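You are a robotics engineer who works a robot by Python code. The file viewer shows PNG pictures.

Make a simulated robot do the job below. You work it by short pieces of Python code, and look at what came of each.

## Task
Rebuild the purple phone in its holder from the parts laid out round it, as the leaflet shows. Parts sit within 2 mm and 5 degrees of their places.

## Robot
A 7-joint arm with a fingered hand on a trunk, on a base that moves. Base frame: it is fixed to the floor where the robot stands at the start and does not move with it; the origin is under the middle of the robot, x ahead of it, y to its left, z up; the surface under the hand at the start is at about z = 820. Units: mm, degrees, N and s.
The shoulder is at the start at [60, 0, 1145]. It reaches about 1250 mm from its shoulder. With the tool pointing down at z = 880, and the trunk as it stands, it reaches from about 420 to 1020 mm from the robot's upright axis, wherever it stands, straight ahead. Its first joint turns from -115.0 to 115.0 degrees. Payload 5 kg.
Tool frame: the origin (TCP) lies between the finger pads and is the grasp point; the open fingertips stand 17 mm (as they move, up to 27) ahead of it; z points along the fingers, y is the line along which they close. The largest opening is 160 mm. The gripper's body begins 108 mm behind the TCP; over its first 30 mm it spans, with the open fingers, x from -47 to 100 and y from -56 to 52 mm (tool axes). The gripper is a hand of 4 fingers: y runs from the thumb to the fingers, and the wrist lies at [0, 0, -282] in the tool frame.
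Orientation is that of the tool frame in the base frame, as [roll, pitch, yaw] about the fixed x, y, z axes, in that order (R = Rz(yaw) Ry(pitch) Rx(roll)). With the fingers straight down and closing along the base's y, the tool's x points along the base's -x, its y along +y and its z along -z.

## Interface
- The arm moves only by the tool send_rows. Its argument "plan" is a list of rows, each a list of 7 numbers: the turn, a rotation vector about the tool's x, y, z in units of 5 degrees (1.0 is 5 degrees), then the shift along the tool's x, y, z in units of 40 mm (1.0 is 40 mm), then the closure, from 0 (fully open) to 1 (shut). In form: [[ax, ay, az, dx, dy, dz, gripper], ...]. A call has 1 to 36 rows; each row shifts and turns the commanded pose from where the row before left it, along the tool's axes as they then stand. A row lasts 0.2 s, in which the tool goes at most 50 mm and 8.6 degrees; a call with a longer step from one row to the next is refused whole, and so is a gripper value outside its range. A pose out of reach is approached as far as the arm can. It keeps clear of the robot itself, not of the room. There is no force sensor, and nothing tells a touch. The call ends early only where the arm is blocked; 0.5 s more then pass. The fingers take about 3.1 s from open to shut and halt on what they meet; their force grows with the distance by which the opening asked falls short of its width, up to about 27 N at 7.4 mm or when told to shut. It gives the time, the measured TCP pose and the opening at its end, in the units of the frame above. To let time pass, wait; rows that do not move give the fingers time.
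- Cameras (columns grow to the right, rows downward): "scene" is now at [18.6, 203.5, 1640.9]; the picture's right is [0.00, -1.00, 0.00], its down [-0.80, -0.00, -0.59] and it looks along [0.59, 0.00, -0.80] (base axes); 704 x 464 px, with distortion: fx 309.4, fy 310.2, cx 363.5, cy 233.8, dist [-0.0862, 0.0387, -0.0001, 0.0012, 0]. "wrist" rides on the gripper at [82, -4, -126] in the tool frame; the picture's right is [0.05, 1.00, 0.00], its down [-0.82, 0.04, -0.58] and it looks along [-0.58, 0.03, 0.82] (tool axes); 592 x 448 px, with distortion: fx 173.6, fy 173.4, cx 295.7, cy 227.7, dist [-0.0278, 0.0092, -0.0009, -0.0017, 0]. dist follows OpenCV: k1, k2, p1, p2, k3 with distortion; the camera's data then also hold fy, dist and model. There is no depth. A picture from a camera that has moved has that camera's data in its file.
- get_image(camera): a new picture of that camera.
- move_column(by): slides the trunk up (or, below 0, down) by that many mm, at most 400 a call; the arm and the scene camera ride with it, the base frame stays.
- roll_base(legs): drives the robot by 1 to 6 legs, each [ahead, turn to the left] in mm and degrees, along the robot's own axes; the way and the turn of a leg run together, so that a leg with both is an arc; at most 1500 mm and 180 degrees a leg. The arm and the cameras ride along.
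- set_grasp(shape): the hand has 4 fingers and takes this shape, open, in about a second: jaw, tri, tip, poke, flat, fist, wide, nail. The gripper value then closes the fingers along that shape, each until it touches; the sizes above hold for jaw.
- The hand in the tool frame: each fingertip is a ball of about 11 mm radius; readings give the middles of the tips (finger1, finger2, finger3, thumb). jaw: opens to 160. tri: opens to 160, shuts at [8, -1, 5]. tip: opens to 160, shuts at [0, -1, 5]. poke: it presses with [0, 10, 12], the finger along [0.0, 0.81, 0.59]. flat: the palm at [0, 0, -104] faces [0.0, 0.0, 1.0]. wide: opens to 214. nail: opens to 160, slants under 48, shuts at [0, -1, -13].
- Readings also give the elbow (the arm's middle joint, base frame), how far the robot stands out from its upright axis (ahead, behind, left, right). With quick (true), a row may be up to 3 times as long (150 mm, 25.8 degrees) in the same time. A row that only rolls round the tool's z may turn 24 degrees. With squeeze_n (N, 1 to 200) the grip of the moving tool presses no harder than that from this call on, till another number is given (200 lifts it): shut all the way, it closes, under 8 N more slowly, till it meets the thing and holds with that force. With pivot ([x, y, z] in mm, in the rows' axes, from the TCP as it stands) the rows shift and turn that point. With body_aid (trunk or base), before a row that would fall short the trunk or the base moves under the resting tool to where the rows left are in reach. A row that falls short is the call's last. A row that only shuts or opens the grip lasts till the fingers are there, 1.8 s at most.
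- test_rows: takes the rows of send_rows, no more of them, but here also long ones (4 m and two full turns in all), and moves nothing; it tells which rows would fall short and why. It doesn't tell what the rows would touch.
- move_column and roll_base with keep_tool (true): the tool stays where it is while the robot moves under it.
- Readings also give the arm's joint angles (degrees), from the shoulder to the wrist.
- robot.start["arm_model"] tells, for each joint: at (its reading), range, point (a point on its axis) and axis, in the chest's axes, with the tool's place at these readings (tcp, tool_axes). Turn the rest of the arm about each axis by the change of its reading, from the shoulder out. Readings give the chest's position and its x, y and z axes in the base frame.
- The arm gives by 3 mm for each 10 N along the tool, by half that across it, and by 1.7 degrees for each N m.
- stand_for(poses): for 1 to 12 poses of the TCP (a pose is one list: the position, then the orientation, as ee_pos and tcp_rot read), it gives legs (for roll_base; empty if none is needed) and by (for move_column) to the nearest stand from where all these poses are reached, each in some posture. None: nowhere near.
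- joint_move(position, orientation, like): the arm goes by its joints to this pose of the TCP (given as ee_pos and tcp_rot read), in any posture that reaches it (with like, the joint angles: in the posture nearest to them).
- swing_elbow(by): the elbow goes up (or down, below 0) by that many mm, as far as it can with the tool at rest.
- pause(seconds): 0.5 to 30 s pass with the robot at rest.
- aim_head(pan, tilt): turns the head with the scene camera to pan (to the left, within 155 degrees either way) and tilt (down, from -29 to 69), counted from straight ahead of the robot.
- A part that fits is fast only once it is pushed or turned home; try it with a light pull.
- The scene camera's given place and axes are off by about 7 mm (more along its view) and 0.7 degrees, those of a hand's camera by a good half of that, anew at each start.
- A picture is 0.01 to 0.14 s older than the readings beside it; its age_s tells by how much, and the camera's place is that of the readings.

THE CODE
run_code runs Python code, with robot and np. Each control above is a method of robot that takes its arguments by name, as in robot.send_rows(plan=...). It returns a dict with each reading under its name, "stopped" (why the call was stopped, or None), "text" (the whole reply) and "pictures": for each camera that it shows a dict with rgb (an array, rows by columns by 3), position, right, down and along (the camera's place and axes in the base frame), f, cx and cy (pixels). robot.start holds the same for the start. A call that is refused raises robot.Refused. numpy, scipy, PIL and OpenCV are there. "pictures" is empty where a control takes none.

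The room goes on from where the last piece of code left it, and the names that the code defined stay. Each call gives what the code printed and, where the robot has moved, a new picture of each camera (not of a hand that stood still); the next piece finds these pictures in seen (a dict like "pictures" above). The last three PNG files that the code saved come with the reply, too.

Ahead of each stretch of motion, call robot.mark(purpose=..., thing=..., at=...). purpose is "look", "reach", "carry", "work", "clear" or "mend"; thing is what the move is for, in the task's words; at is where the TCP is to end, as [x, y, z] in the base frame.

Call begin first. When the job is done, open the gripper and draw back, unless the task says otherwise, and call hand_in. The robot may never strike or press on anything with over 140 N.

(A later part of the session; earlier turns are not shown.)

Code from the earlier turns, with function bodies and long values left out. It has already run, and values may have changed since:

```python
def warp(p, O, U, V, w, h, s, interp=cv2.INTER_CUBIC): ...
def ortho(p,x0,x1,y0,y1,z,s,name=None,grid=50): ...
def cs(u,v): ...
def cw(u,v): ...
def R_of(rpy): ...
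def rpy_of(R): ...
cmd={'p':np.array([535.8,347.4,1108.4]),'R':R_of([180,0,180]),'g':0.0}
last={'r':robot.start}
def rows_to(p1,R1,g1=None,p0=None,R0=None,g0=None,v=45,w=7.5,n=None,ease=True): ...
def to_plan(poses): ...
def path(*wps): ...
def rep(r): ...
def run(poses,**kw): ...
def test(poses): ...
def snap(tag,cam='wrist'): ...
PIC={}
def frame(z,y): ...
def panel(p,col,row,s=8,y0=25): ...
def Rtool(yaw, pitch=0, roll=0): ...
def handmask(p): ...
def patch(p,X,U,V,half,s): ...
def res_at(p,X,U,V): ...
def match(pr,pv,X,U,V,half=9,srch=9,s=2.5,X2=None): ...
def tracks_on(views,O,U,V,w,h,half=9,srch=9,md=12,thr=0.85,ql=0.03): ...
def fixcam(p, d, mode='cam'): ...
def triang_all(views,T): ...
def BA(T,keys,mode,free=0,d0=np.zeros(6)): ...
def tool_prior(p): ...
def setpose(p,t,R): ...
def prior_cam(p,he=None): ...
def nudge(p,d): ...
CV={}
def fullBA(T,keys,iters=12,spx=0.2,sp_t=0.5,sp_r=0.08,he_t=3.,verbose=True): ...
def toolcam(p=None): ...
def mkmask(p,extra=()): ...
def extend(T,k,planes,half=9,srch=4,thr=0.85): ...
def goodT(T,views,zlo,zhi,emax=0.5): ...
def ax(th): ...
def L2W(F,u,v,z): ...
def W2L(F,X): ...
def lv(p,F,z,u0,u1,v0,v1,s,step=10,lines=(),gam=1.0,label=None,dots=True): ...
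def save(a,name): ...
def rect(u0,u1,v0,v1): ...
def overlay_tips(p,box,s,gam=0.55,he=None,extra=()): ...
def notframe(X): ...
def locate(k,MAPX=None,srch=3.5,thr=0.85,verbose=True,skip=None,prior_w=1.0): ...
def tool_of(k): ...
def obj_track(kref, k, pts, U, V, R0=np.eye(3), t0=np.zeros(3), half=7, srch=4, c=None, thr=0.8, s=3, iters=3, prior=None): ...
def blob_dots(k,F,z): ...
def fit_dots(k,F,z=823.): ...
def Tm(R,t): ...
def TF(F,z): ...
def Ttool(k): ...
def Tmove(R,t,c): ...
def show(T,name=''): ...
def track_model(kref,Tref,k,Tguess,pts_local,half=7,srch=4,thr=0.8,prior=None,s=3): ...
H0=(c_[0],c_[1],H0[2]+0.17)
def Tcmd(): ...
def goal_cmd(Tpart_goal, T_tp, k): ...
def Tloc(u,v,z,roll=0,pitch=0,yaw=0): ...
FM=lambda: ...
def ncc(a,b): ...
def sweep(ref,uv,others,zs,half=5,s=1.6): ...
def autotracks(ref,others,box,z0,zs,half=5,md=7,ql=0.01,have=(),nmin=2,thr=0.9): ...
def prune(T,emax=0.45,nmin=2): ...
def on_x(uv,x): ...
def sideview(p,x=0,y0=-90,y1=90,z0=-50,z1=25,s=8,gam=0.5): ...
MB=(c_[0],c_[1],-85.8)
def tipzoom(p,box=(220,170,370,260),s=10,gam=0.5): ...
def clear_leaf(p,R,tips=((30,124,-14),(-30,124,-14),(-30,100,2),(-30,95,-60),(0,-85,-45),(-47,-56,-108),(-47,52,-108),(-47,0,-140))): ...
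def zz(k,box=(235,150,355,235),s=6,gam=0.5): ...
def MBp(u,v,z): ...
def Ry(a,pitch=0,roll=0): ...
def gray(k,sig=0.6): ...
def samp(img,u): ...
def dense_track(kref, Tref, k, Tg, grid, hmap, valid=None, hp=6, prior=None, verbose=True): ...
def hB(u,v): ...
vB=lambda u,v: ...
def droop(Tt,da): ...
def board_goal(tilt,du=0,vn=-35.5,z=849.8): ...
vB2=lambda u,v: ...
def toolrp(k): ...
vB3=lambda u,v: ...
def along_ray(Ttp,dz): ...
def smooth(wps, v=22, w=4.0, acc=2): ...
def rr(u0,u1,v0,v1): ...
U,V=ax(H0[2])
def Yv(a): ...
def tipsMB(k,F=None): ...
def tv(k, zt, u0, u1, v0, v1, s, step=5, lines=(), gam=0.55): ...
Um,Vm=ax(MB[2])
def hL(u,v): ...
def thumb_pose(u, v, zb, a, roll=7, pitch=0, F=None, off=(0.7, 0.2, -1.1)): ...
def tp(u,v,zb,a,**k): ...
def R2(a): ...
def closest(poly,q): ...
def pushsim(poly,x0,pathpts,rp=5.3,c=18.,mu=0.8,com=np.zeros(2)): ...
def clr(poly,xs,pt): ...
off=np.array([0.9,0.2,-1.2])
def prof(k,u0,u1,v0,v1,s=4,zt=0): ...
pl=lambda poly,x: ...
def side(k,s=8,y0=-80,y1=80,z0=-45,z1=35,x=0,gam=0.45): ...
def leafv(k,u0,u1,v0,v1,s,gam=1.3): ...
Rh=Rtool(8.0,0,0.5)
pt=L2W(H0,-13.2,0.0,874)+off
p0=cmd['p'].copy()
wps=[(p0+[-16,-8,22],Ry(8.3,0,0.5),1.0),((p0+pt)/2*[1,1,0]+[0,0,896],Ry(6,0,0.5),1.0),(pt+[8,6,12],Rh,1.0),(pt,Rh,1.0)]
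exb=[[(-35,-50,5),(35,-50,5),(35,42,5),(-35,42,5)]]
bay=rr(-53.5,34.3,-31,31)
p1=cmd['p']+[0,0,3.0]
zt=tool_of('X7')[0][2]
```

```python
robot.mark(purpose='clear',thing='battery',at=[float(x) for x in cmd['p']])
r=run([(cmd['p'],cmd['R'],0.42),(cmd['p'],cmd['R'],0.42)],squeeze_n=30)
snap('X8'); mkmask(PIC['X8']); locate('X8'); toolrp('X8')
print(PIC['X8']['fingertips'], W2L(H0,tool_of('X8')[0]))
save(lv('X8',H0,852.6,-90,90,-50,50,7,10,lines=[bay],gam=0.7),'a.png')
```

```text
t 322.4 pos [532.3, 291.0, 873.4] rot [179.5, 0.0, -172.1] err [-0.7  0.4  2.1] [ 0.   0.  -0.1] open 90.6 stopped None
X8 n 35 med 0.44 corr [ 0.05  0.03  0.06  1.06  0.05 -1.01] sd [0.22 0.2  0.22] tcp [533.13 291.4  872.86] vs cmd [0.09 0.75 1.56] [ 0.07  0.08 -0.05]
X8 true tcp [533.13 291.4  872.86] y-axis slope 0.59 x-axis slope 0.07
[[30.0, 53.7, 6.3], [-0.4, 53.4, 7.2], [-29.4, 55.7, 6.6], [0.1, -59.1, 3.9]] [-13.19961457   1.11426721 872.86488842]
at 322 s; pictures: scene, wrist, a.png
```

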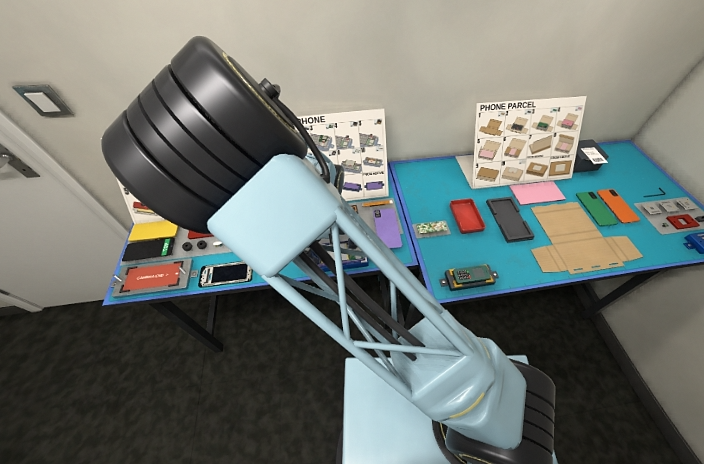

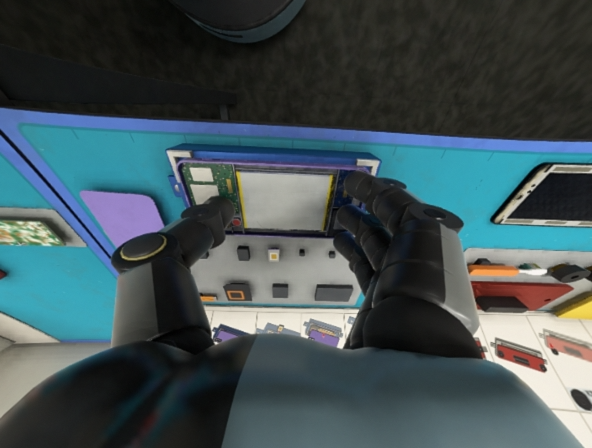

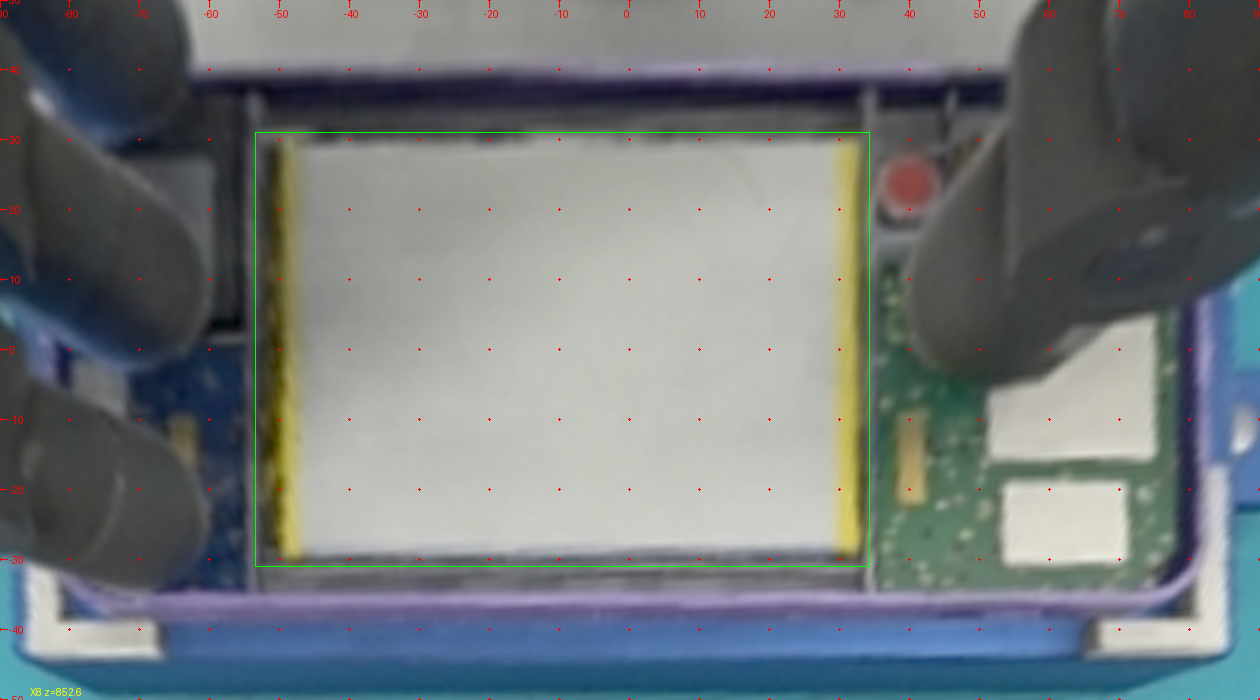

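```python
p0=cmd['p'].copy(); p1=p0+U*(-56.5)+V*(-0.5); R=cmd['R']; g=cmd['g']
robot.mark(purpose='work',thing='battery (press home)',at=[float(x) for x in p1+[0,0,-8]])
run(smooth([(p0+U*(-4)+[0,0,7],R,g),(p0+U*(-30)+[0,0,10],R,g),(p1+U*2+[0,0,6],R,g),(p1+[0,0,2],R,g)],v=14)+[(p1+[0,0,-d],R,g) for d in (0,2,4,6,8,8,8)])
snap('X9'); mkmask(PIC['X9']); locate('X9'); toolrp('X9')
print(PIC['X9']['fingertips'], tipsMB('X9',H0))
save(lv('X9',H0,852.6,-90,90,-50,50,7,10,lines=[bay],gam=0.7),'a.png')
save(np.vstack([lv(k,MB,831,90,240,5,75,7,10,gam=0.7) for k in ('C','B')]),'b.png')
save(np.vstack([lv(k,MB,831,90,240,5,75,7,10,gam=0.7) for k in ('X4','X3')]),'c.png')
```

```text
t 325.3 pos [524.2, 347.4, 869.1] rot [-179.3, 0.0, -172.1] err [-0.1  0.9  5.8] [-1.2 -0.2 -0.1] open 93.0 stopped None
X9 n 45 med 0.39 corr [-0.03  0.02  0.11  0.97 -0.02 -0.08] sd [0.17 0.13 0.14] tcp [524.65 347.16 869.07] vs cmd [0.33 0.69 5.77] [-1.26 -0.12 -0.02]
X9 true tcp [524.65 347.16 869.07] y-axis slope -0.77 x-axis slope 0.06
[[30.6, 57.5, 6.9], [0.3, 57.4, 7.1], [-30.3, 57.3, 6.4], [-0.1, -59.9, 4.4]] [array([-127.2,  -29.4,  861.4]), array([-126.9,    0.9,  861.2]), array([-126.6,   31.5,  861.9]), array([-9.600e+00,  5.000e-01,  8.655e+02])]
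at 325 s; pictures: scene, wrist, a.png, b.png, c.png
```

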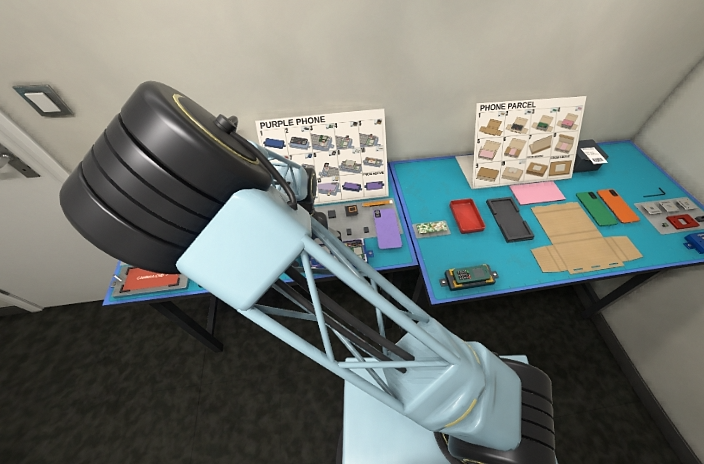

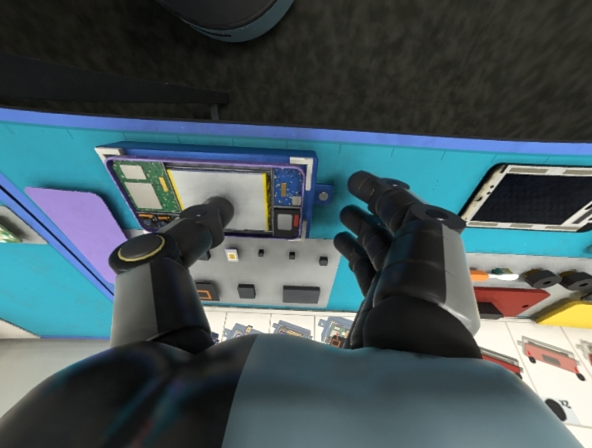

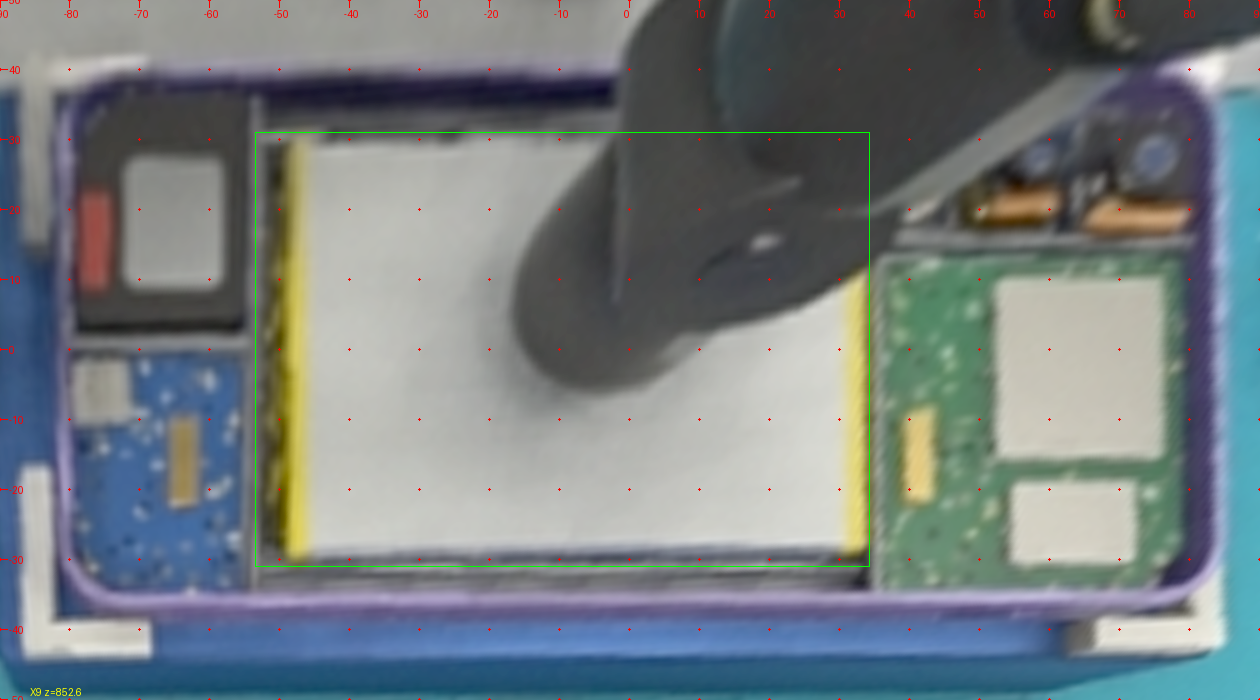

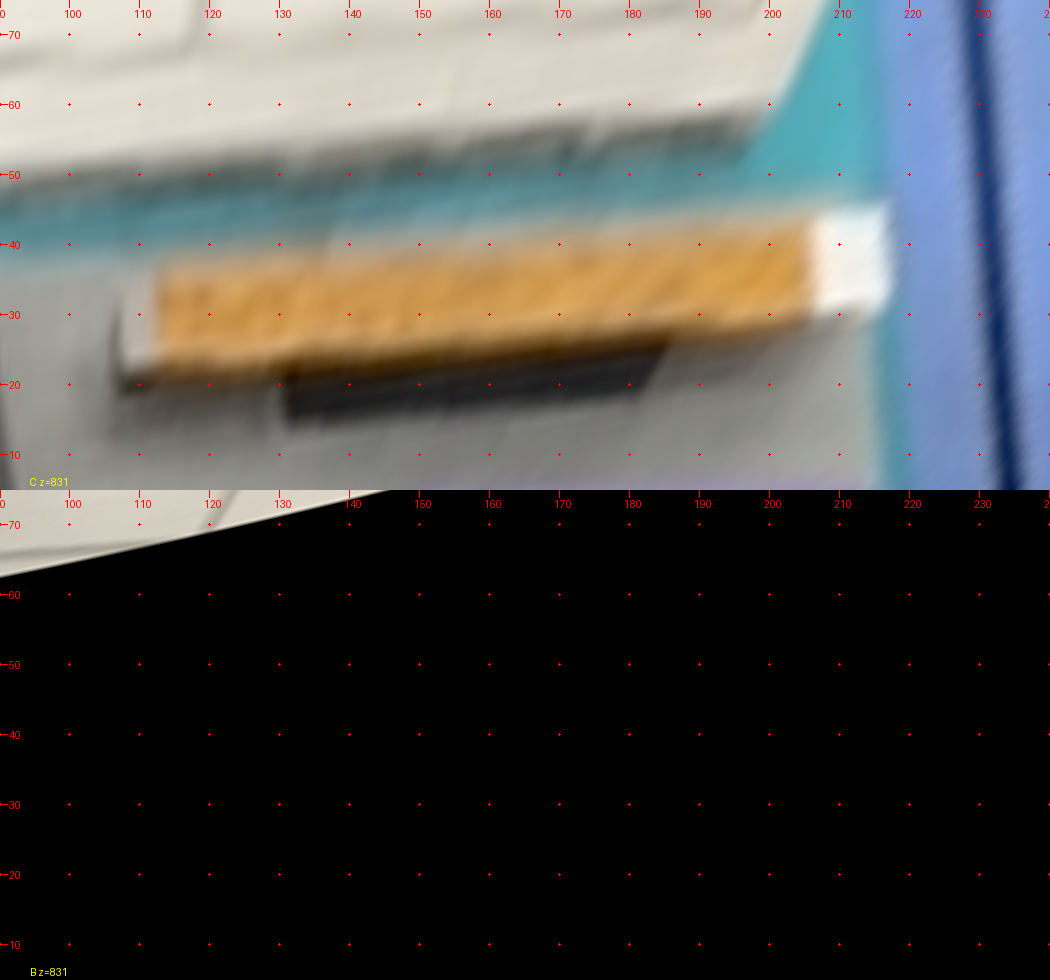

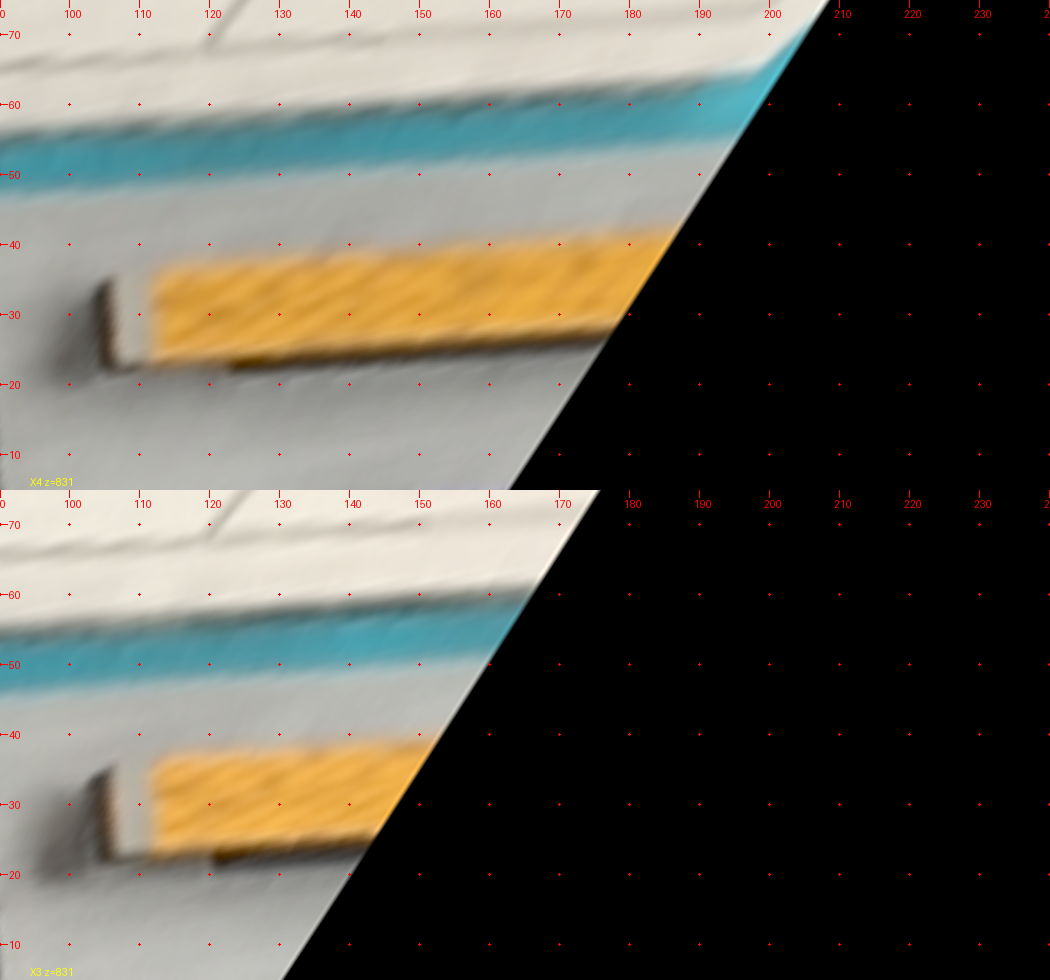

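```python
for k in ('W1','W2','W3','W4','W5','W6','X1','X4','C','I2'):
    print(k, np.round(W2L(MB,CV[k]['position'])))
save(np.vstack([np.hstack([lv(k,MB,830.6,35,135,-30,60,6.5,10,gam=0.55) for k in ks]) for ks in (('W1','C'),('X1','I2'))]),'a.png')
save(np.vstack([lv(k,MB,830.6,90,260,0,80,7,10,gam=0.7) for k in ('W6','W1')]),'b.png')
```

```text
W1 [  71. -144.  989.]
W2 [  56. -144.  974.]
W3 [  34. -140.  975.]
W4 [  87. -124.  964.]
W5 [  89. -126.  948.]
W6 [  89. -125.  972.]
X1 [-90. -92. 984.]
X4 [-89. -96. 993.]
C [  74. -169.  950.]
I2 [  58. -181. 1020.]
at 325 s; pictures: a.png, b.png
```

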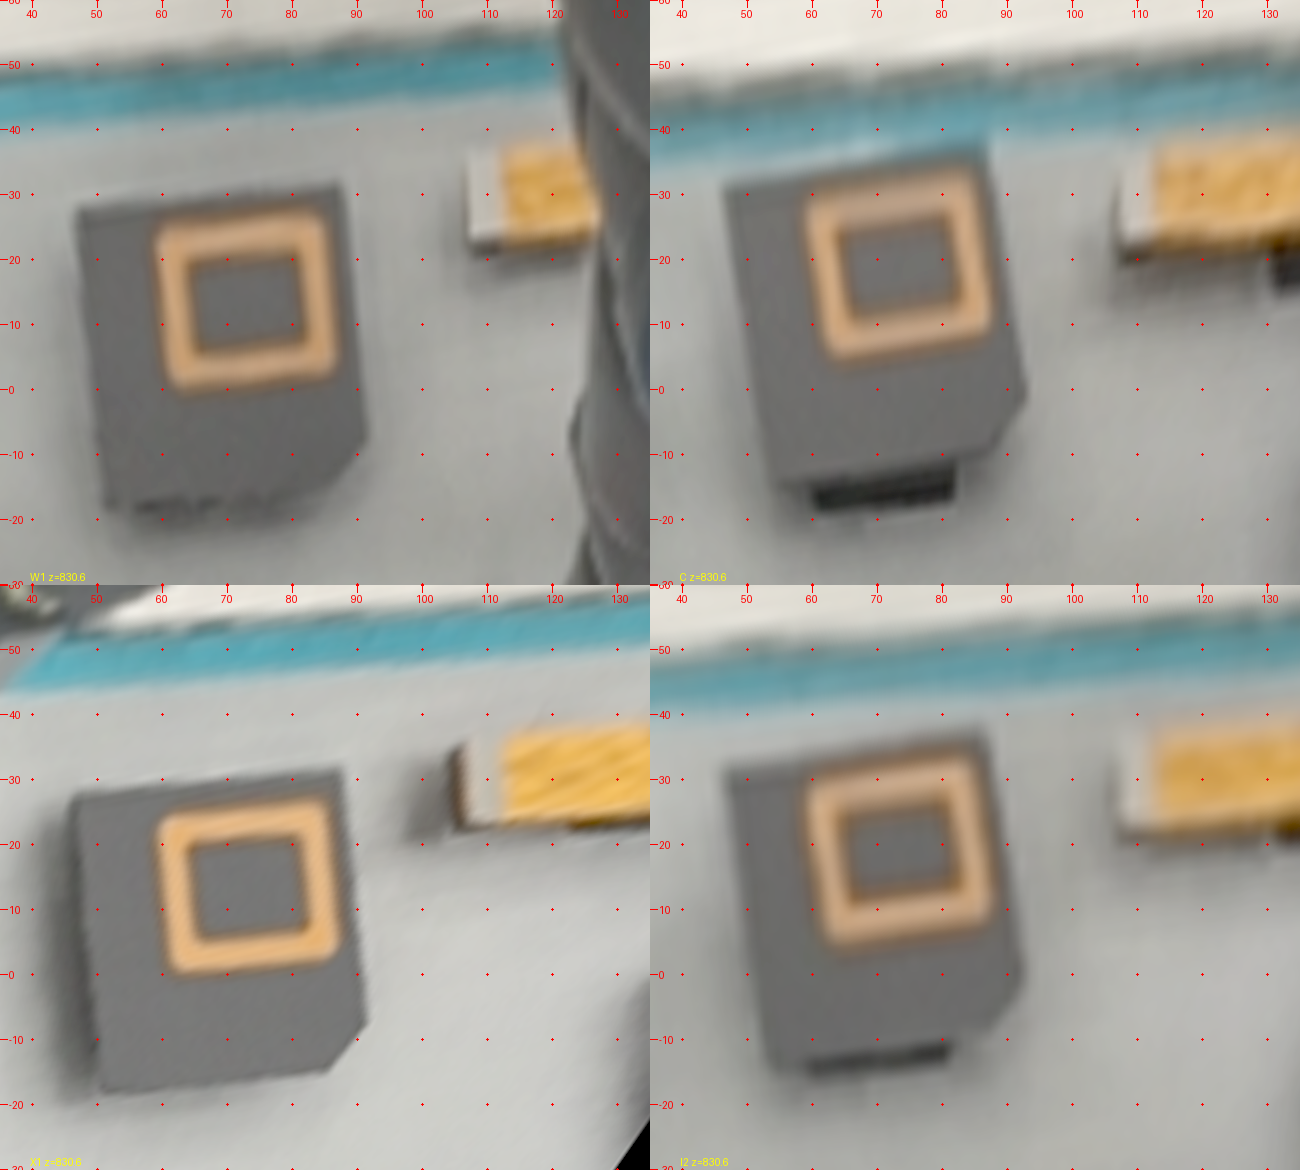

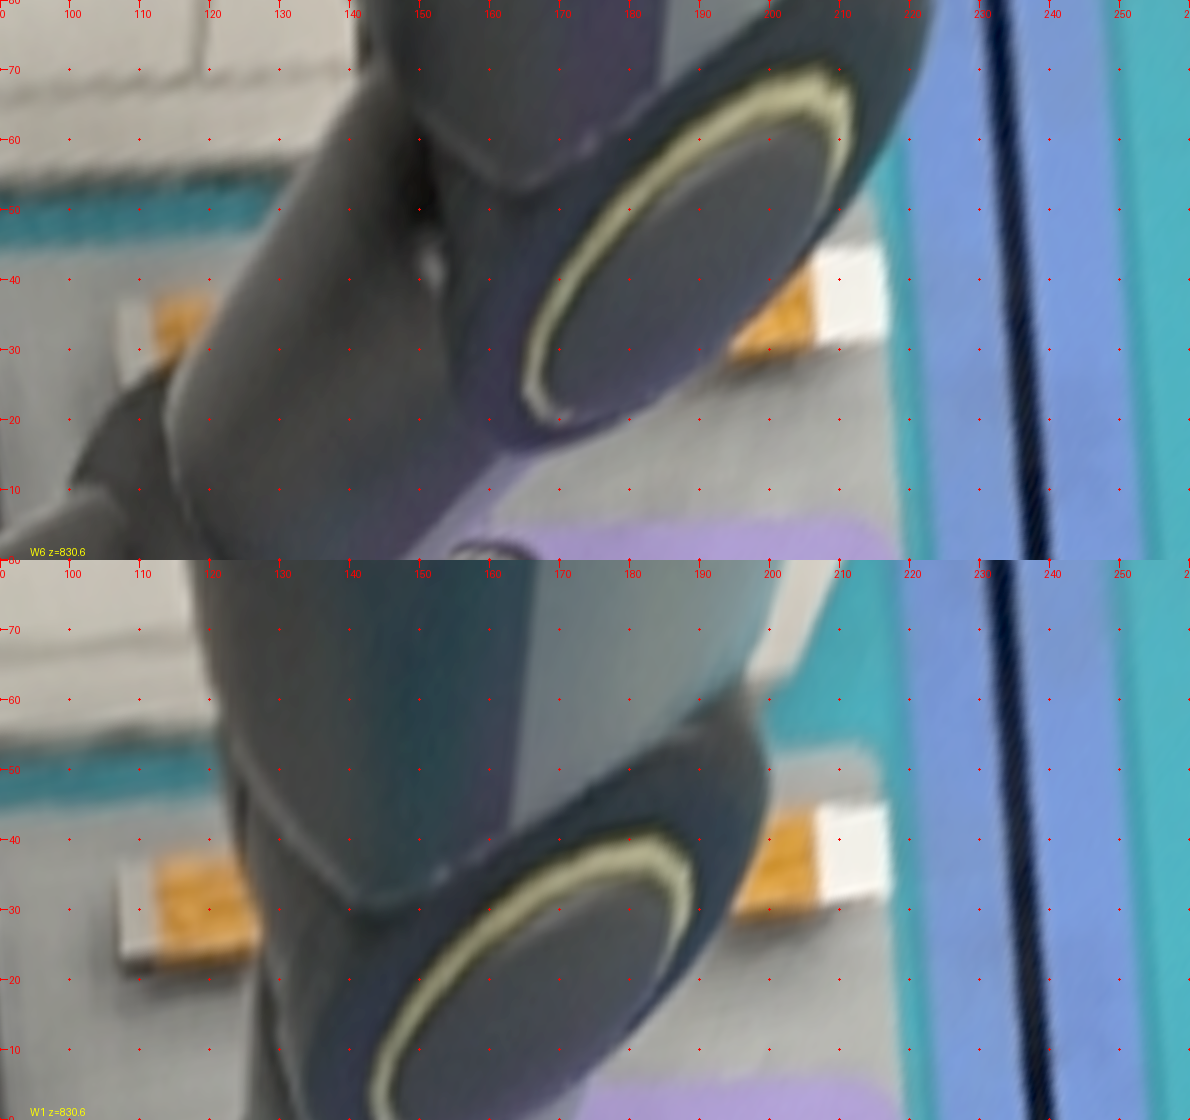

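```python
save(np.hstack([tv(k,10,-30,30,-35,35,7.5,gam=0.6) for k in ('M5','M6','M7')]),'a.png')
for a,pit in ((4.5,0),(6.5,0),(6.5,3),(7.5,3)):
    R=Ry(a,pit,0.6); p=MBp(163,34,839.5)-R@np.array([0,0,5.])+[0,0,-5]
    print(a,pit,clear_leaf(p,R,tips=((-30,124,-15),(-30,114,-6),(-30,110,-4),(-30,105,-60),(0,68,6),(-47,-56,-108),(-47,52,-108))),[W2L(MB,p+R@np.array(t)).round(1) for t in ((30,114,-6),(0,68,6),(0,-70,4))])
print(PIC['M5'].keys())
```

```text
4.5 0 [17.8, 13.2, 12.1, 40.1, 32.8, 48.2, 49.0] [array([ 51.8,  -4.8, 846.7]), array([ 95.2,  28.7, 834.2]), array([232.8,  39.5, 834.8])]
6.5 0 [21.5, 16.6, 15.5, 43.3, 34.9, 46.5, 50.6] [array([ 53.2,  -8.7, 846.7]), array([ 95.4,  26.3, 834.2]), array([232.6,  41.9, 834.8])]
6.5 3 [23.3, 18.0, 16.8, 47.0, 34.9, 52.8, 56.9] [array([ 53.3,  -9.3, 845.1]), array([ 95.4,  26.3, 834.2]), array([232.6,  41.9, 834.8])]
7.5 3 [25.2, 19.7, 18.4, 48.6, 35.9, 52.0, 57.7] [array([ 54.1, -11.2, 845.1]), array([ 95.6,  25.1, 834.2]), array([232.4,  43.1, 834.8])]
dict_keys(['position', 'right', 'down', 'along', 'f', 'cx', 'cy', 'fy', 'dist', 'model', 'age_s', 'rgb', 'ee_pos', 'tcp_rot', 'fingertips', 'opening', 'joint angles', 'shape', 'chest position', 'chest axes', 'cmd', 'tag', 'mask'])
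at 325 s; pictures: a.png
```

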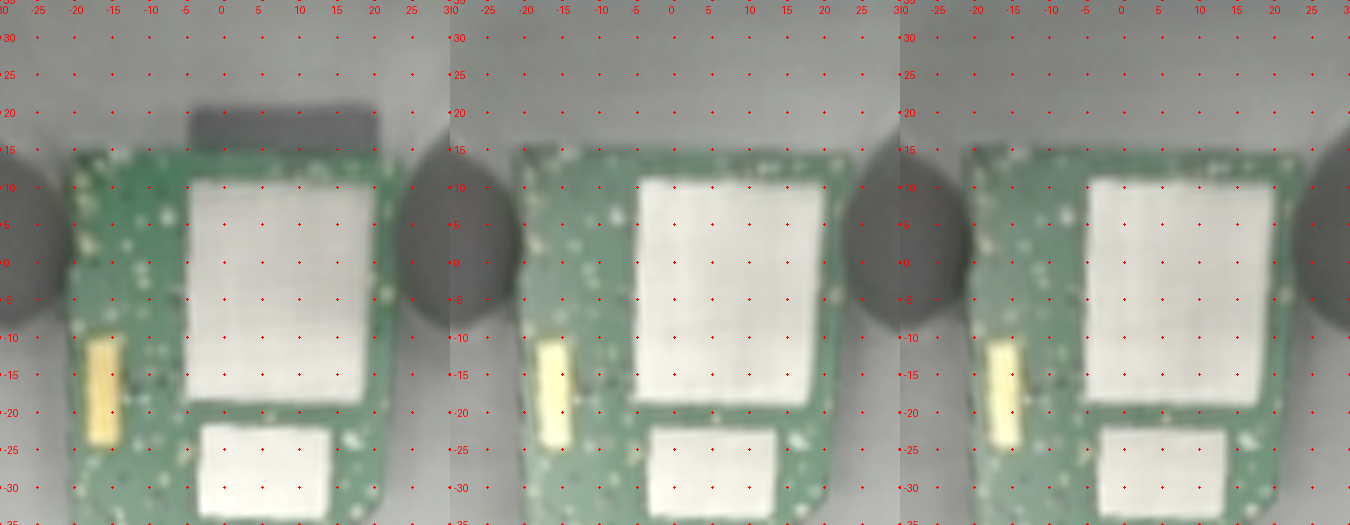

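```python
Rf=Ry(5.5,0,0.6)
def fpose(u,v,z,R=None,yf=68):   # command that puts the finger's ball centre at MB (u,v,z)
    R=Rf if R is None else R
    return MBp(u,v,z)-R@np.array([0,yf,6.])+np.array([0.7,-0.3,-1.4])
pE=fpose(102.5,9,835.3)
robot.mark(purpose='reach',thing='flex cable',at=[float(x) for x in fpose(95,28.3,834.3)])
p0=cmd['p'].copy(); g=cmd['g']; R=cmd['R']
run(smooth([(p0+[0,0,16],R,g),(p0+[20,-25,36],R,g),(pE+[-30,25,48],Rf,g),(pE+[-4,2,36],Rf,g)],v=26,w=3))
r=robot.set_grasp(shape='tip'); last['r']=r; cmd['g']=0
run(smooth([(pE+[-1,0,26],Rf,0.22),(pE+[0,0,14],Rf,0.284)],v=6))
snap('Y1'); mkmask(PIC['Y1']); locate('Y1'); toolrp('Y1')
print(PIC['Y1']['fingertips'], tipsMB('Y1'))
save(lv('Y1',MB,830.6,40,260,-25,70,6,10,gam=0.6),'a.png')
```

```text
t 328.8 pos [733.9, 140.6, 876.0] rot [179.5, -0.1, -170.7] err [-0.9  1.2  0.8] [-0.1  0.1 -0.4] open 93.7 stopped None
t 331.8 pos [737.4, 137.2, 854.6] rot [179.5, -0.1, -170.7] err [-1.4 -0.2  1.4] [-0.1  0.1 -0.4] open 115.7 stopped None
Y1 n 44 med 0.24 corr [0.06 0.06 0.16 1.07 0.48 0.01] sd [0.16 0.1  0.11] tcp [738.37 137.87 855.3 ] vs cmd [-0.39  0.44  2.11] [-0.03  0.04 -0.16]
Y1 true tcp [738.37 137.87 855.3 ] y-axis slope 0.58 x-axis slope 0.04
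[[30.4, 123.7, -13.9], [-0.2, 64.0, 6.9], [-29.5, 124.9, -14.0], [-0.3, -69.1, 5.6]] [array([ 49.9, -25.9, 870.5]), array([106.3,  10.1, 849.1]), array([ 43.2,  33.6, 870.5]), array([238.8,  22.6, 849. ])]
at 332 s; pictures: scene, wrist, a.png
```

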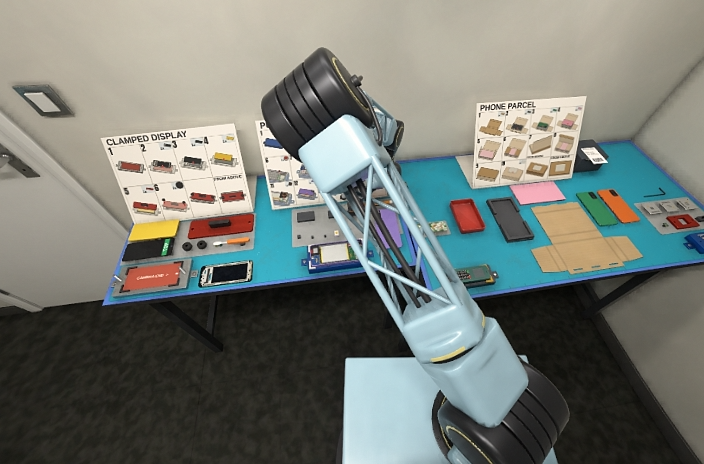

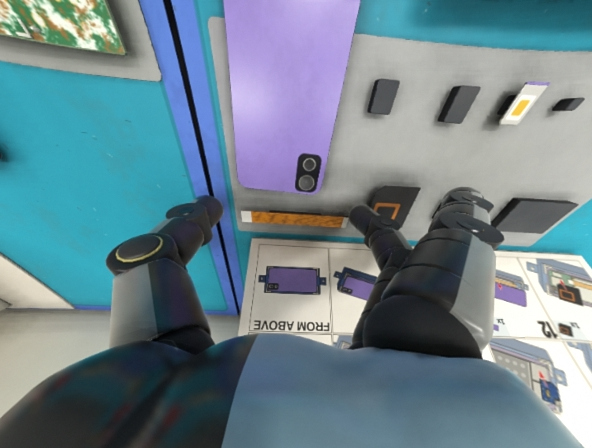

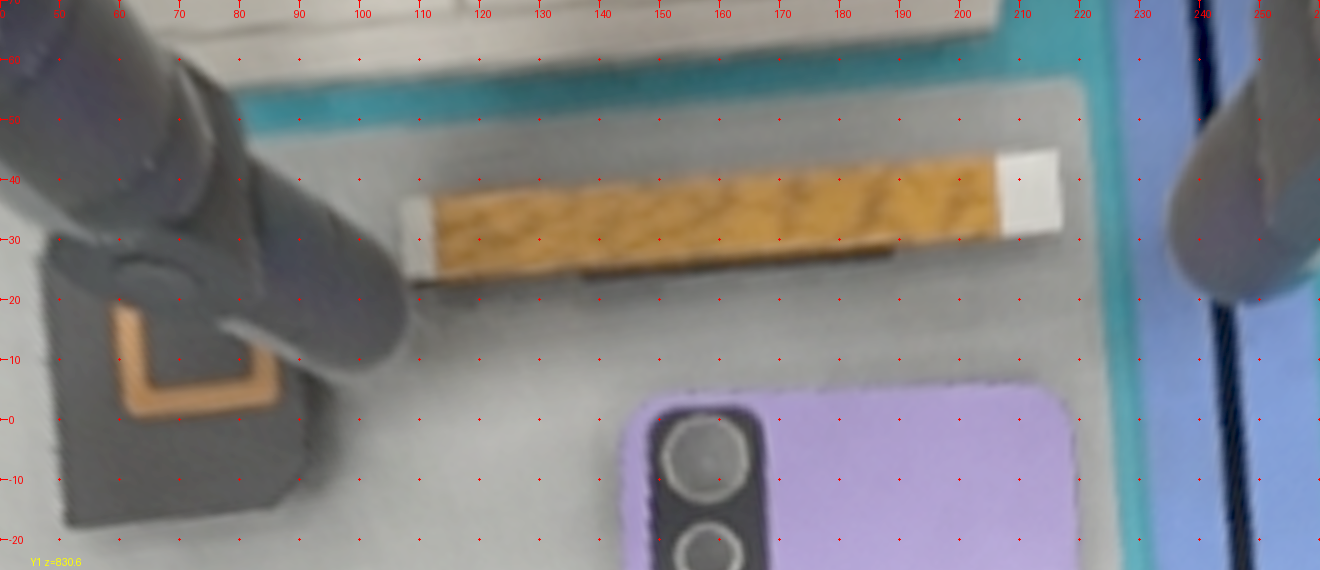

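```python
polyC=np.array([(14,-23.1),(20.65,-16.4),(20.65,23.1),(-20.65,23.1),(-20.65,-23.1)])
xC=np.array([69,6.7,5.2])
for pts in ([(103.3,11),(98,17),(95.3,23),(95.3,29.5)],[(103.3,11),(99,13),(95.5,20),(95.3,29.5)],[(103.3,11),(96,11),(95.3,29.5)]):
    for mu in (0.3,0.8):
        xs=pushsim(polyC,xC,pts,rp=12.5,c=9.5,mu=mu); print(mu,xs[-1].round(1))
snap('Y1b'); print(PIC['Y1b']['fingertips'],PIC['Y1b']['opening'])
save(np.vstack([side(k,6,y0=-100,y1=100,z0=-40,z1=35) for k in ('Y1','X1')]),'a.png')
```

```text
0.3 [65.9  6.8 19.7]
0.8 [66.   7.  21.5]
0.3 [64.9  6.6 17.2]
0.8 [65.   7.1 22.5]
0.3 [63.2  5.9  7.4]
0.8 [63.2  5.9  7.4]
[[30.4, 123.7, -13.9], [-0.2, 64.0, 6.9], [-29.5, 124.9, -14.0], [-0.3, -69.1, 5.6]] 115.7
at 332 s; pictures: a.png
```

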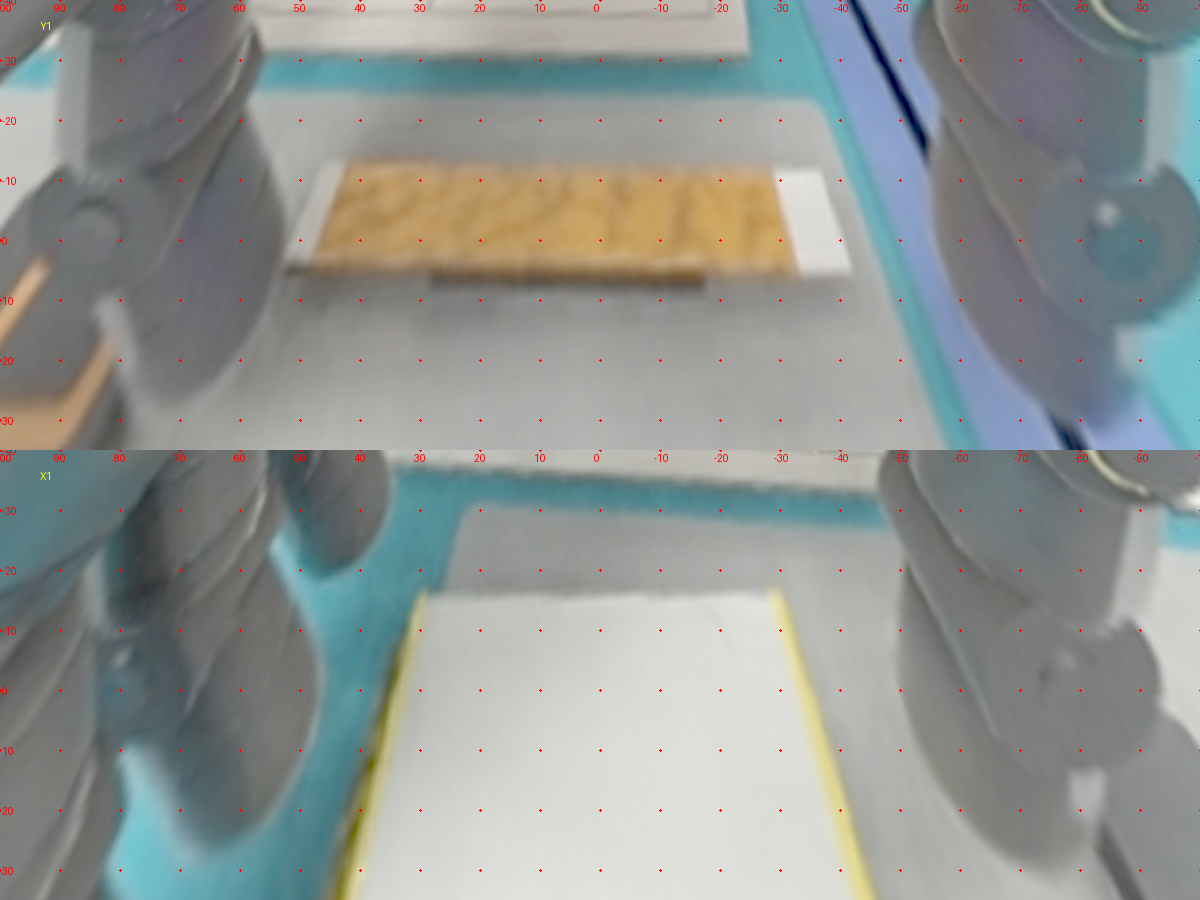

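```python
p1=cmd['p']+Um*1.0+Vm*0.5+[0,0,-6]
run(path(dict(p=p1,g=0.26,v=2),dict(n=3)))
snap('Y2'); mkmask(PIC['Y2']); locate('Y2'); toolrp('Y2')
print(PIC['Y2']['fingertips'], tipsMB('Y2'))
save(lv('Y2',MB,830.6,40,260,-25,70,6,10,gam=0.6),'a.png')
```

```text
t 333.7 pos [738.4, 136.7, 849.1] rot [179.5, 0.0, -170.7] err [-0.9  0.2  1.9] [-0.1 -0.  -0.4] open 116.8 stopped None
Y2 n 40 med 0.26 corr [ 0.04  0.    0.13  1.17  0.08 -0.64] sd [0.15 0.1  0.1 ] tcp [739.5  137.4  848.69] vs cmd [0.16 0.93 1.5 ] [-0.02  0.   -0.18]
Y2 true tcp [739.5  137.4  848.69] y-axis slope 0.58 x-axis slope 0.00
[[29.7, 125.2, -14.8], [-0.1, 69.7, 7.0], [-29.8, 123.0, -12.8], [0.3, -70.8, 4.4]] [array([ 48.9, -24.2, 864.8]), array([101.2,  10.6, 842.4]), array([ 45.6,  35.2, 862.7]), array([241.2,  23.2, 843.6])]
at 334 s; pictures: scene, wrist, a.png
```

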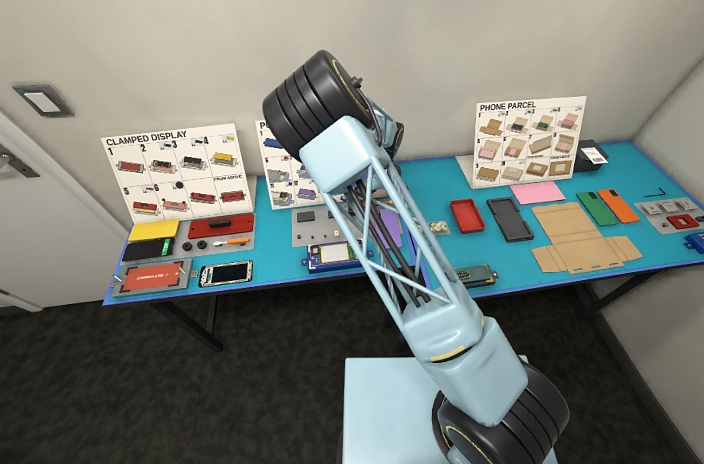

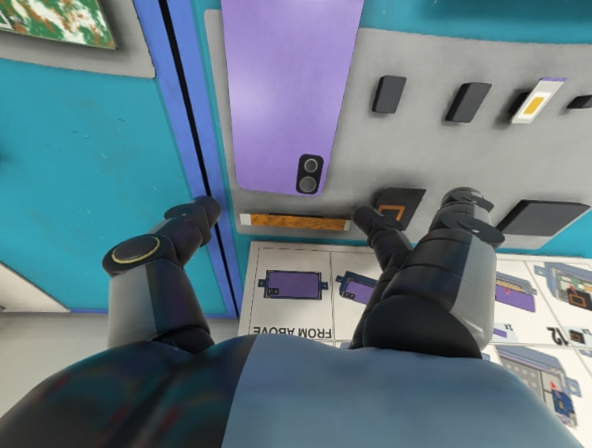

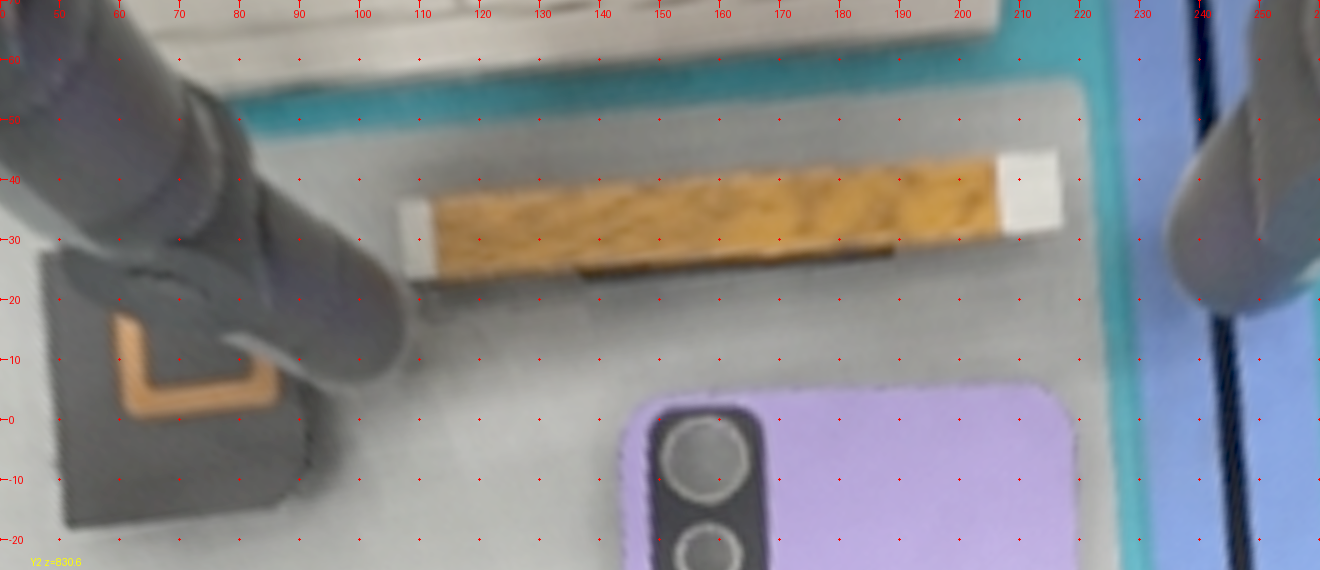

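```python
pF=cmd['p'].copy(); f0=np.array([101.2,10.6,842.4])
fp=lambda u,v,z: pF+Um*(u-f0[0])+Vm*(v-f0[1])+[0,0,z-f0[2]]
R=cmd['R']; g=cmd['g']
run(path(dict(p=fp(103.3,10.2,841),v=2.5),dict(p=fp(103.3,10.2,835.5),v=2.5))+[(fp(*q),R,g) for q in [(101.5,11,835.5),(99.5,13,835.5),(97.5,15.5,835.5),(96,18.5,835.5),(95.3,22,835.5),(95.2,25.5,835.5),(95.2,28.2,835.3),(95.4,28.2,835.0)]])
snap('Y3'); mkmask(PIC['Y3']); locate('Y3'); toolrp('Y3')
print(PIC['Y3']['fingertips'], tipsMB('Y3'))
save(lv('Y3',MB,830.6,40,260,-25,70,6,10,gam=0.6),'a.png')
```

```text
t 336.6 pos [754.8, 143.5, 841.1] rot [179.5, -0.1, -170.7] err [-1.7 -0.   1.3] [-0.1  0.1 -0.4] open 116.8 stopped None
Y3 n 27 med 0.34 corr [-0.04 -0.05  0.08  1.32 -0.17 -0.65] sd [0.19 0.1  0.1 ] tcp [756.38 143.66 841.32] vs cmd [-0.08  0.12  1.53] [-0.13 -0.   -0.25]
Y3 true tcp [756.38 143.66 841.32] y-axis slope 0.47 x-axis slope 0.02
[[29.7, 125.2, -14.8], [-0.1, 69.7, 7.0], [-29.8, 123.0, -12.8], [0.3, -70.8, 4.4]] [array([ 43.8,  -6.8, 857.2]), array([ 96.2,  27.9, 834.9]), array([ 40.6,  52.7, 855.1]), array([236.2,  40.4, 836.3])]
at 337 s; pictures: scene, wrist, a.png
```

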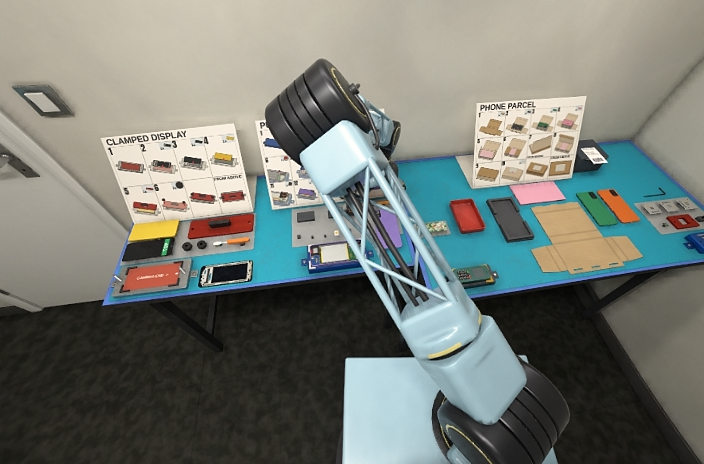

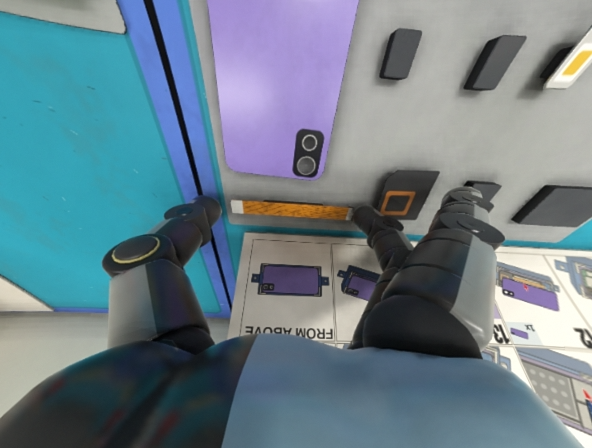

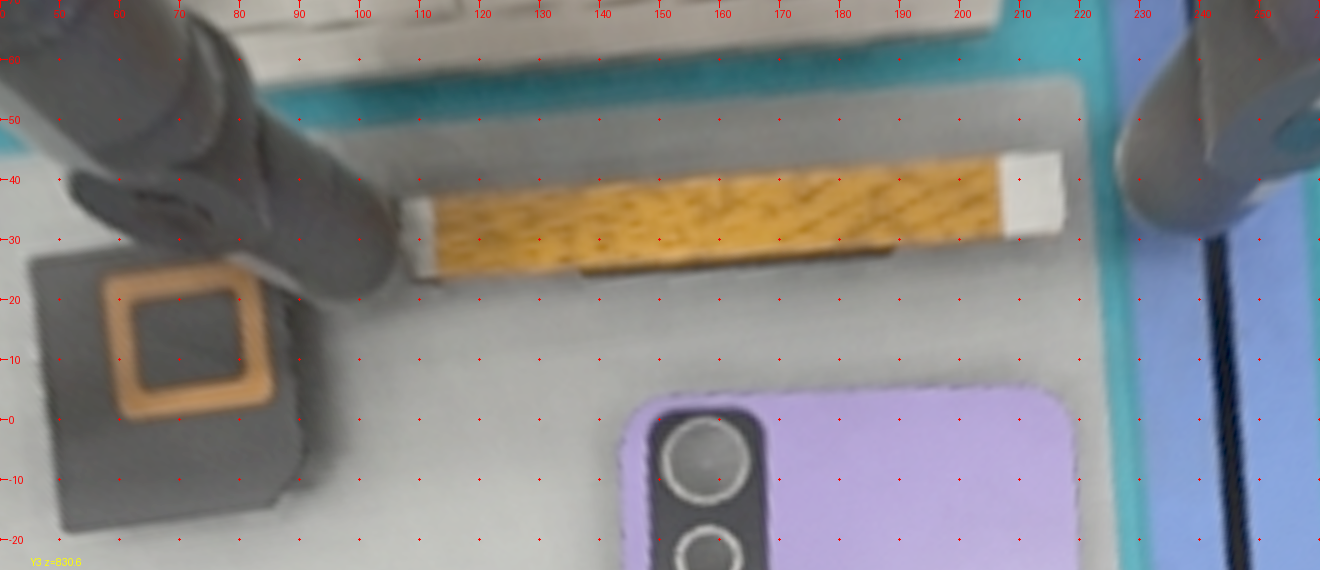

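```python
p1=cmd['p']+[0,0,-2.3]+Vm*0.4
run(path(dict(p=p1,v=1.2),dict(n=1)))
snap('Y4'); mkmask(PIC['Y4']); locate('Y4'); toolrp('Y4')
print(PIC['Y4']['fingertips'], tipsMB('Y4'))
save(np.vstack([tv(k,tool_of(k)[0][2]-830.6,-85,85,-25,25,8,gam=0.6) for k in ('Y3','Y4')]),'a.png')
```

```text
t 337.4 pos [756.1, 142.8, 839.2] rot [179.5, 0.0, -170.7] err [-0.8 -0.8  1.7] [-0.1 -0.  -0.4] open 116.8 stopped None
Y4 n 25 med 0.24 corr [ 0.04 -0.    0.16  0.58 -0.1  -0.32] sd [0.14 0.1  0.08] tcp [756.74 144.18 839.46] vs cmd [-0.13  0.61  1.97] [-0.04 -0.01 -0.19]
Y4 true tcp [756.74 144.18 839.46] y-axis slope 0.56 x-axis slope -0.00
[[29.7, 125.2, -14.8], [-0.1, 69.7, 7.0], [-29.8, 123.0, -12.8], [0.3, -70.8, 4.4]] [array([ 43.4,  -6.5, 855.5]), array([ 95.7,  28.3, 833.1]), array([ 40.1,  52.9, 853.5]), array([235.7,  40.9, 834.4])]
at 338 s; pictures: scene, wrist, a.png
```

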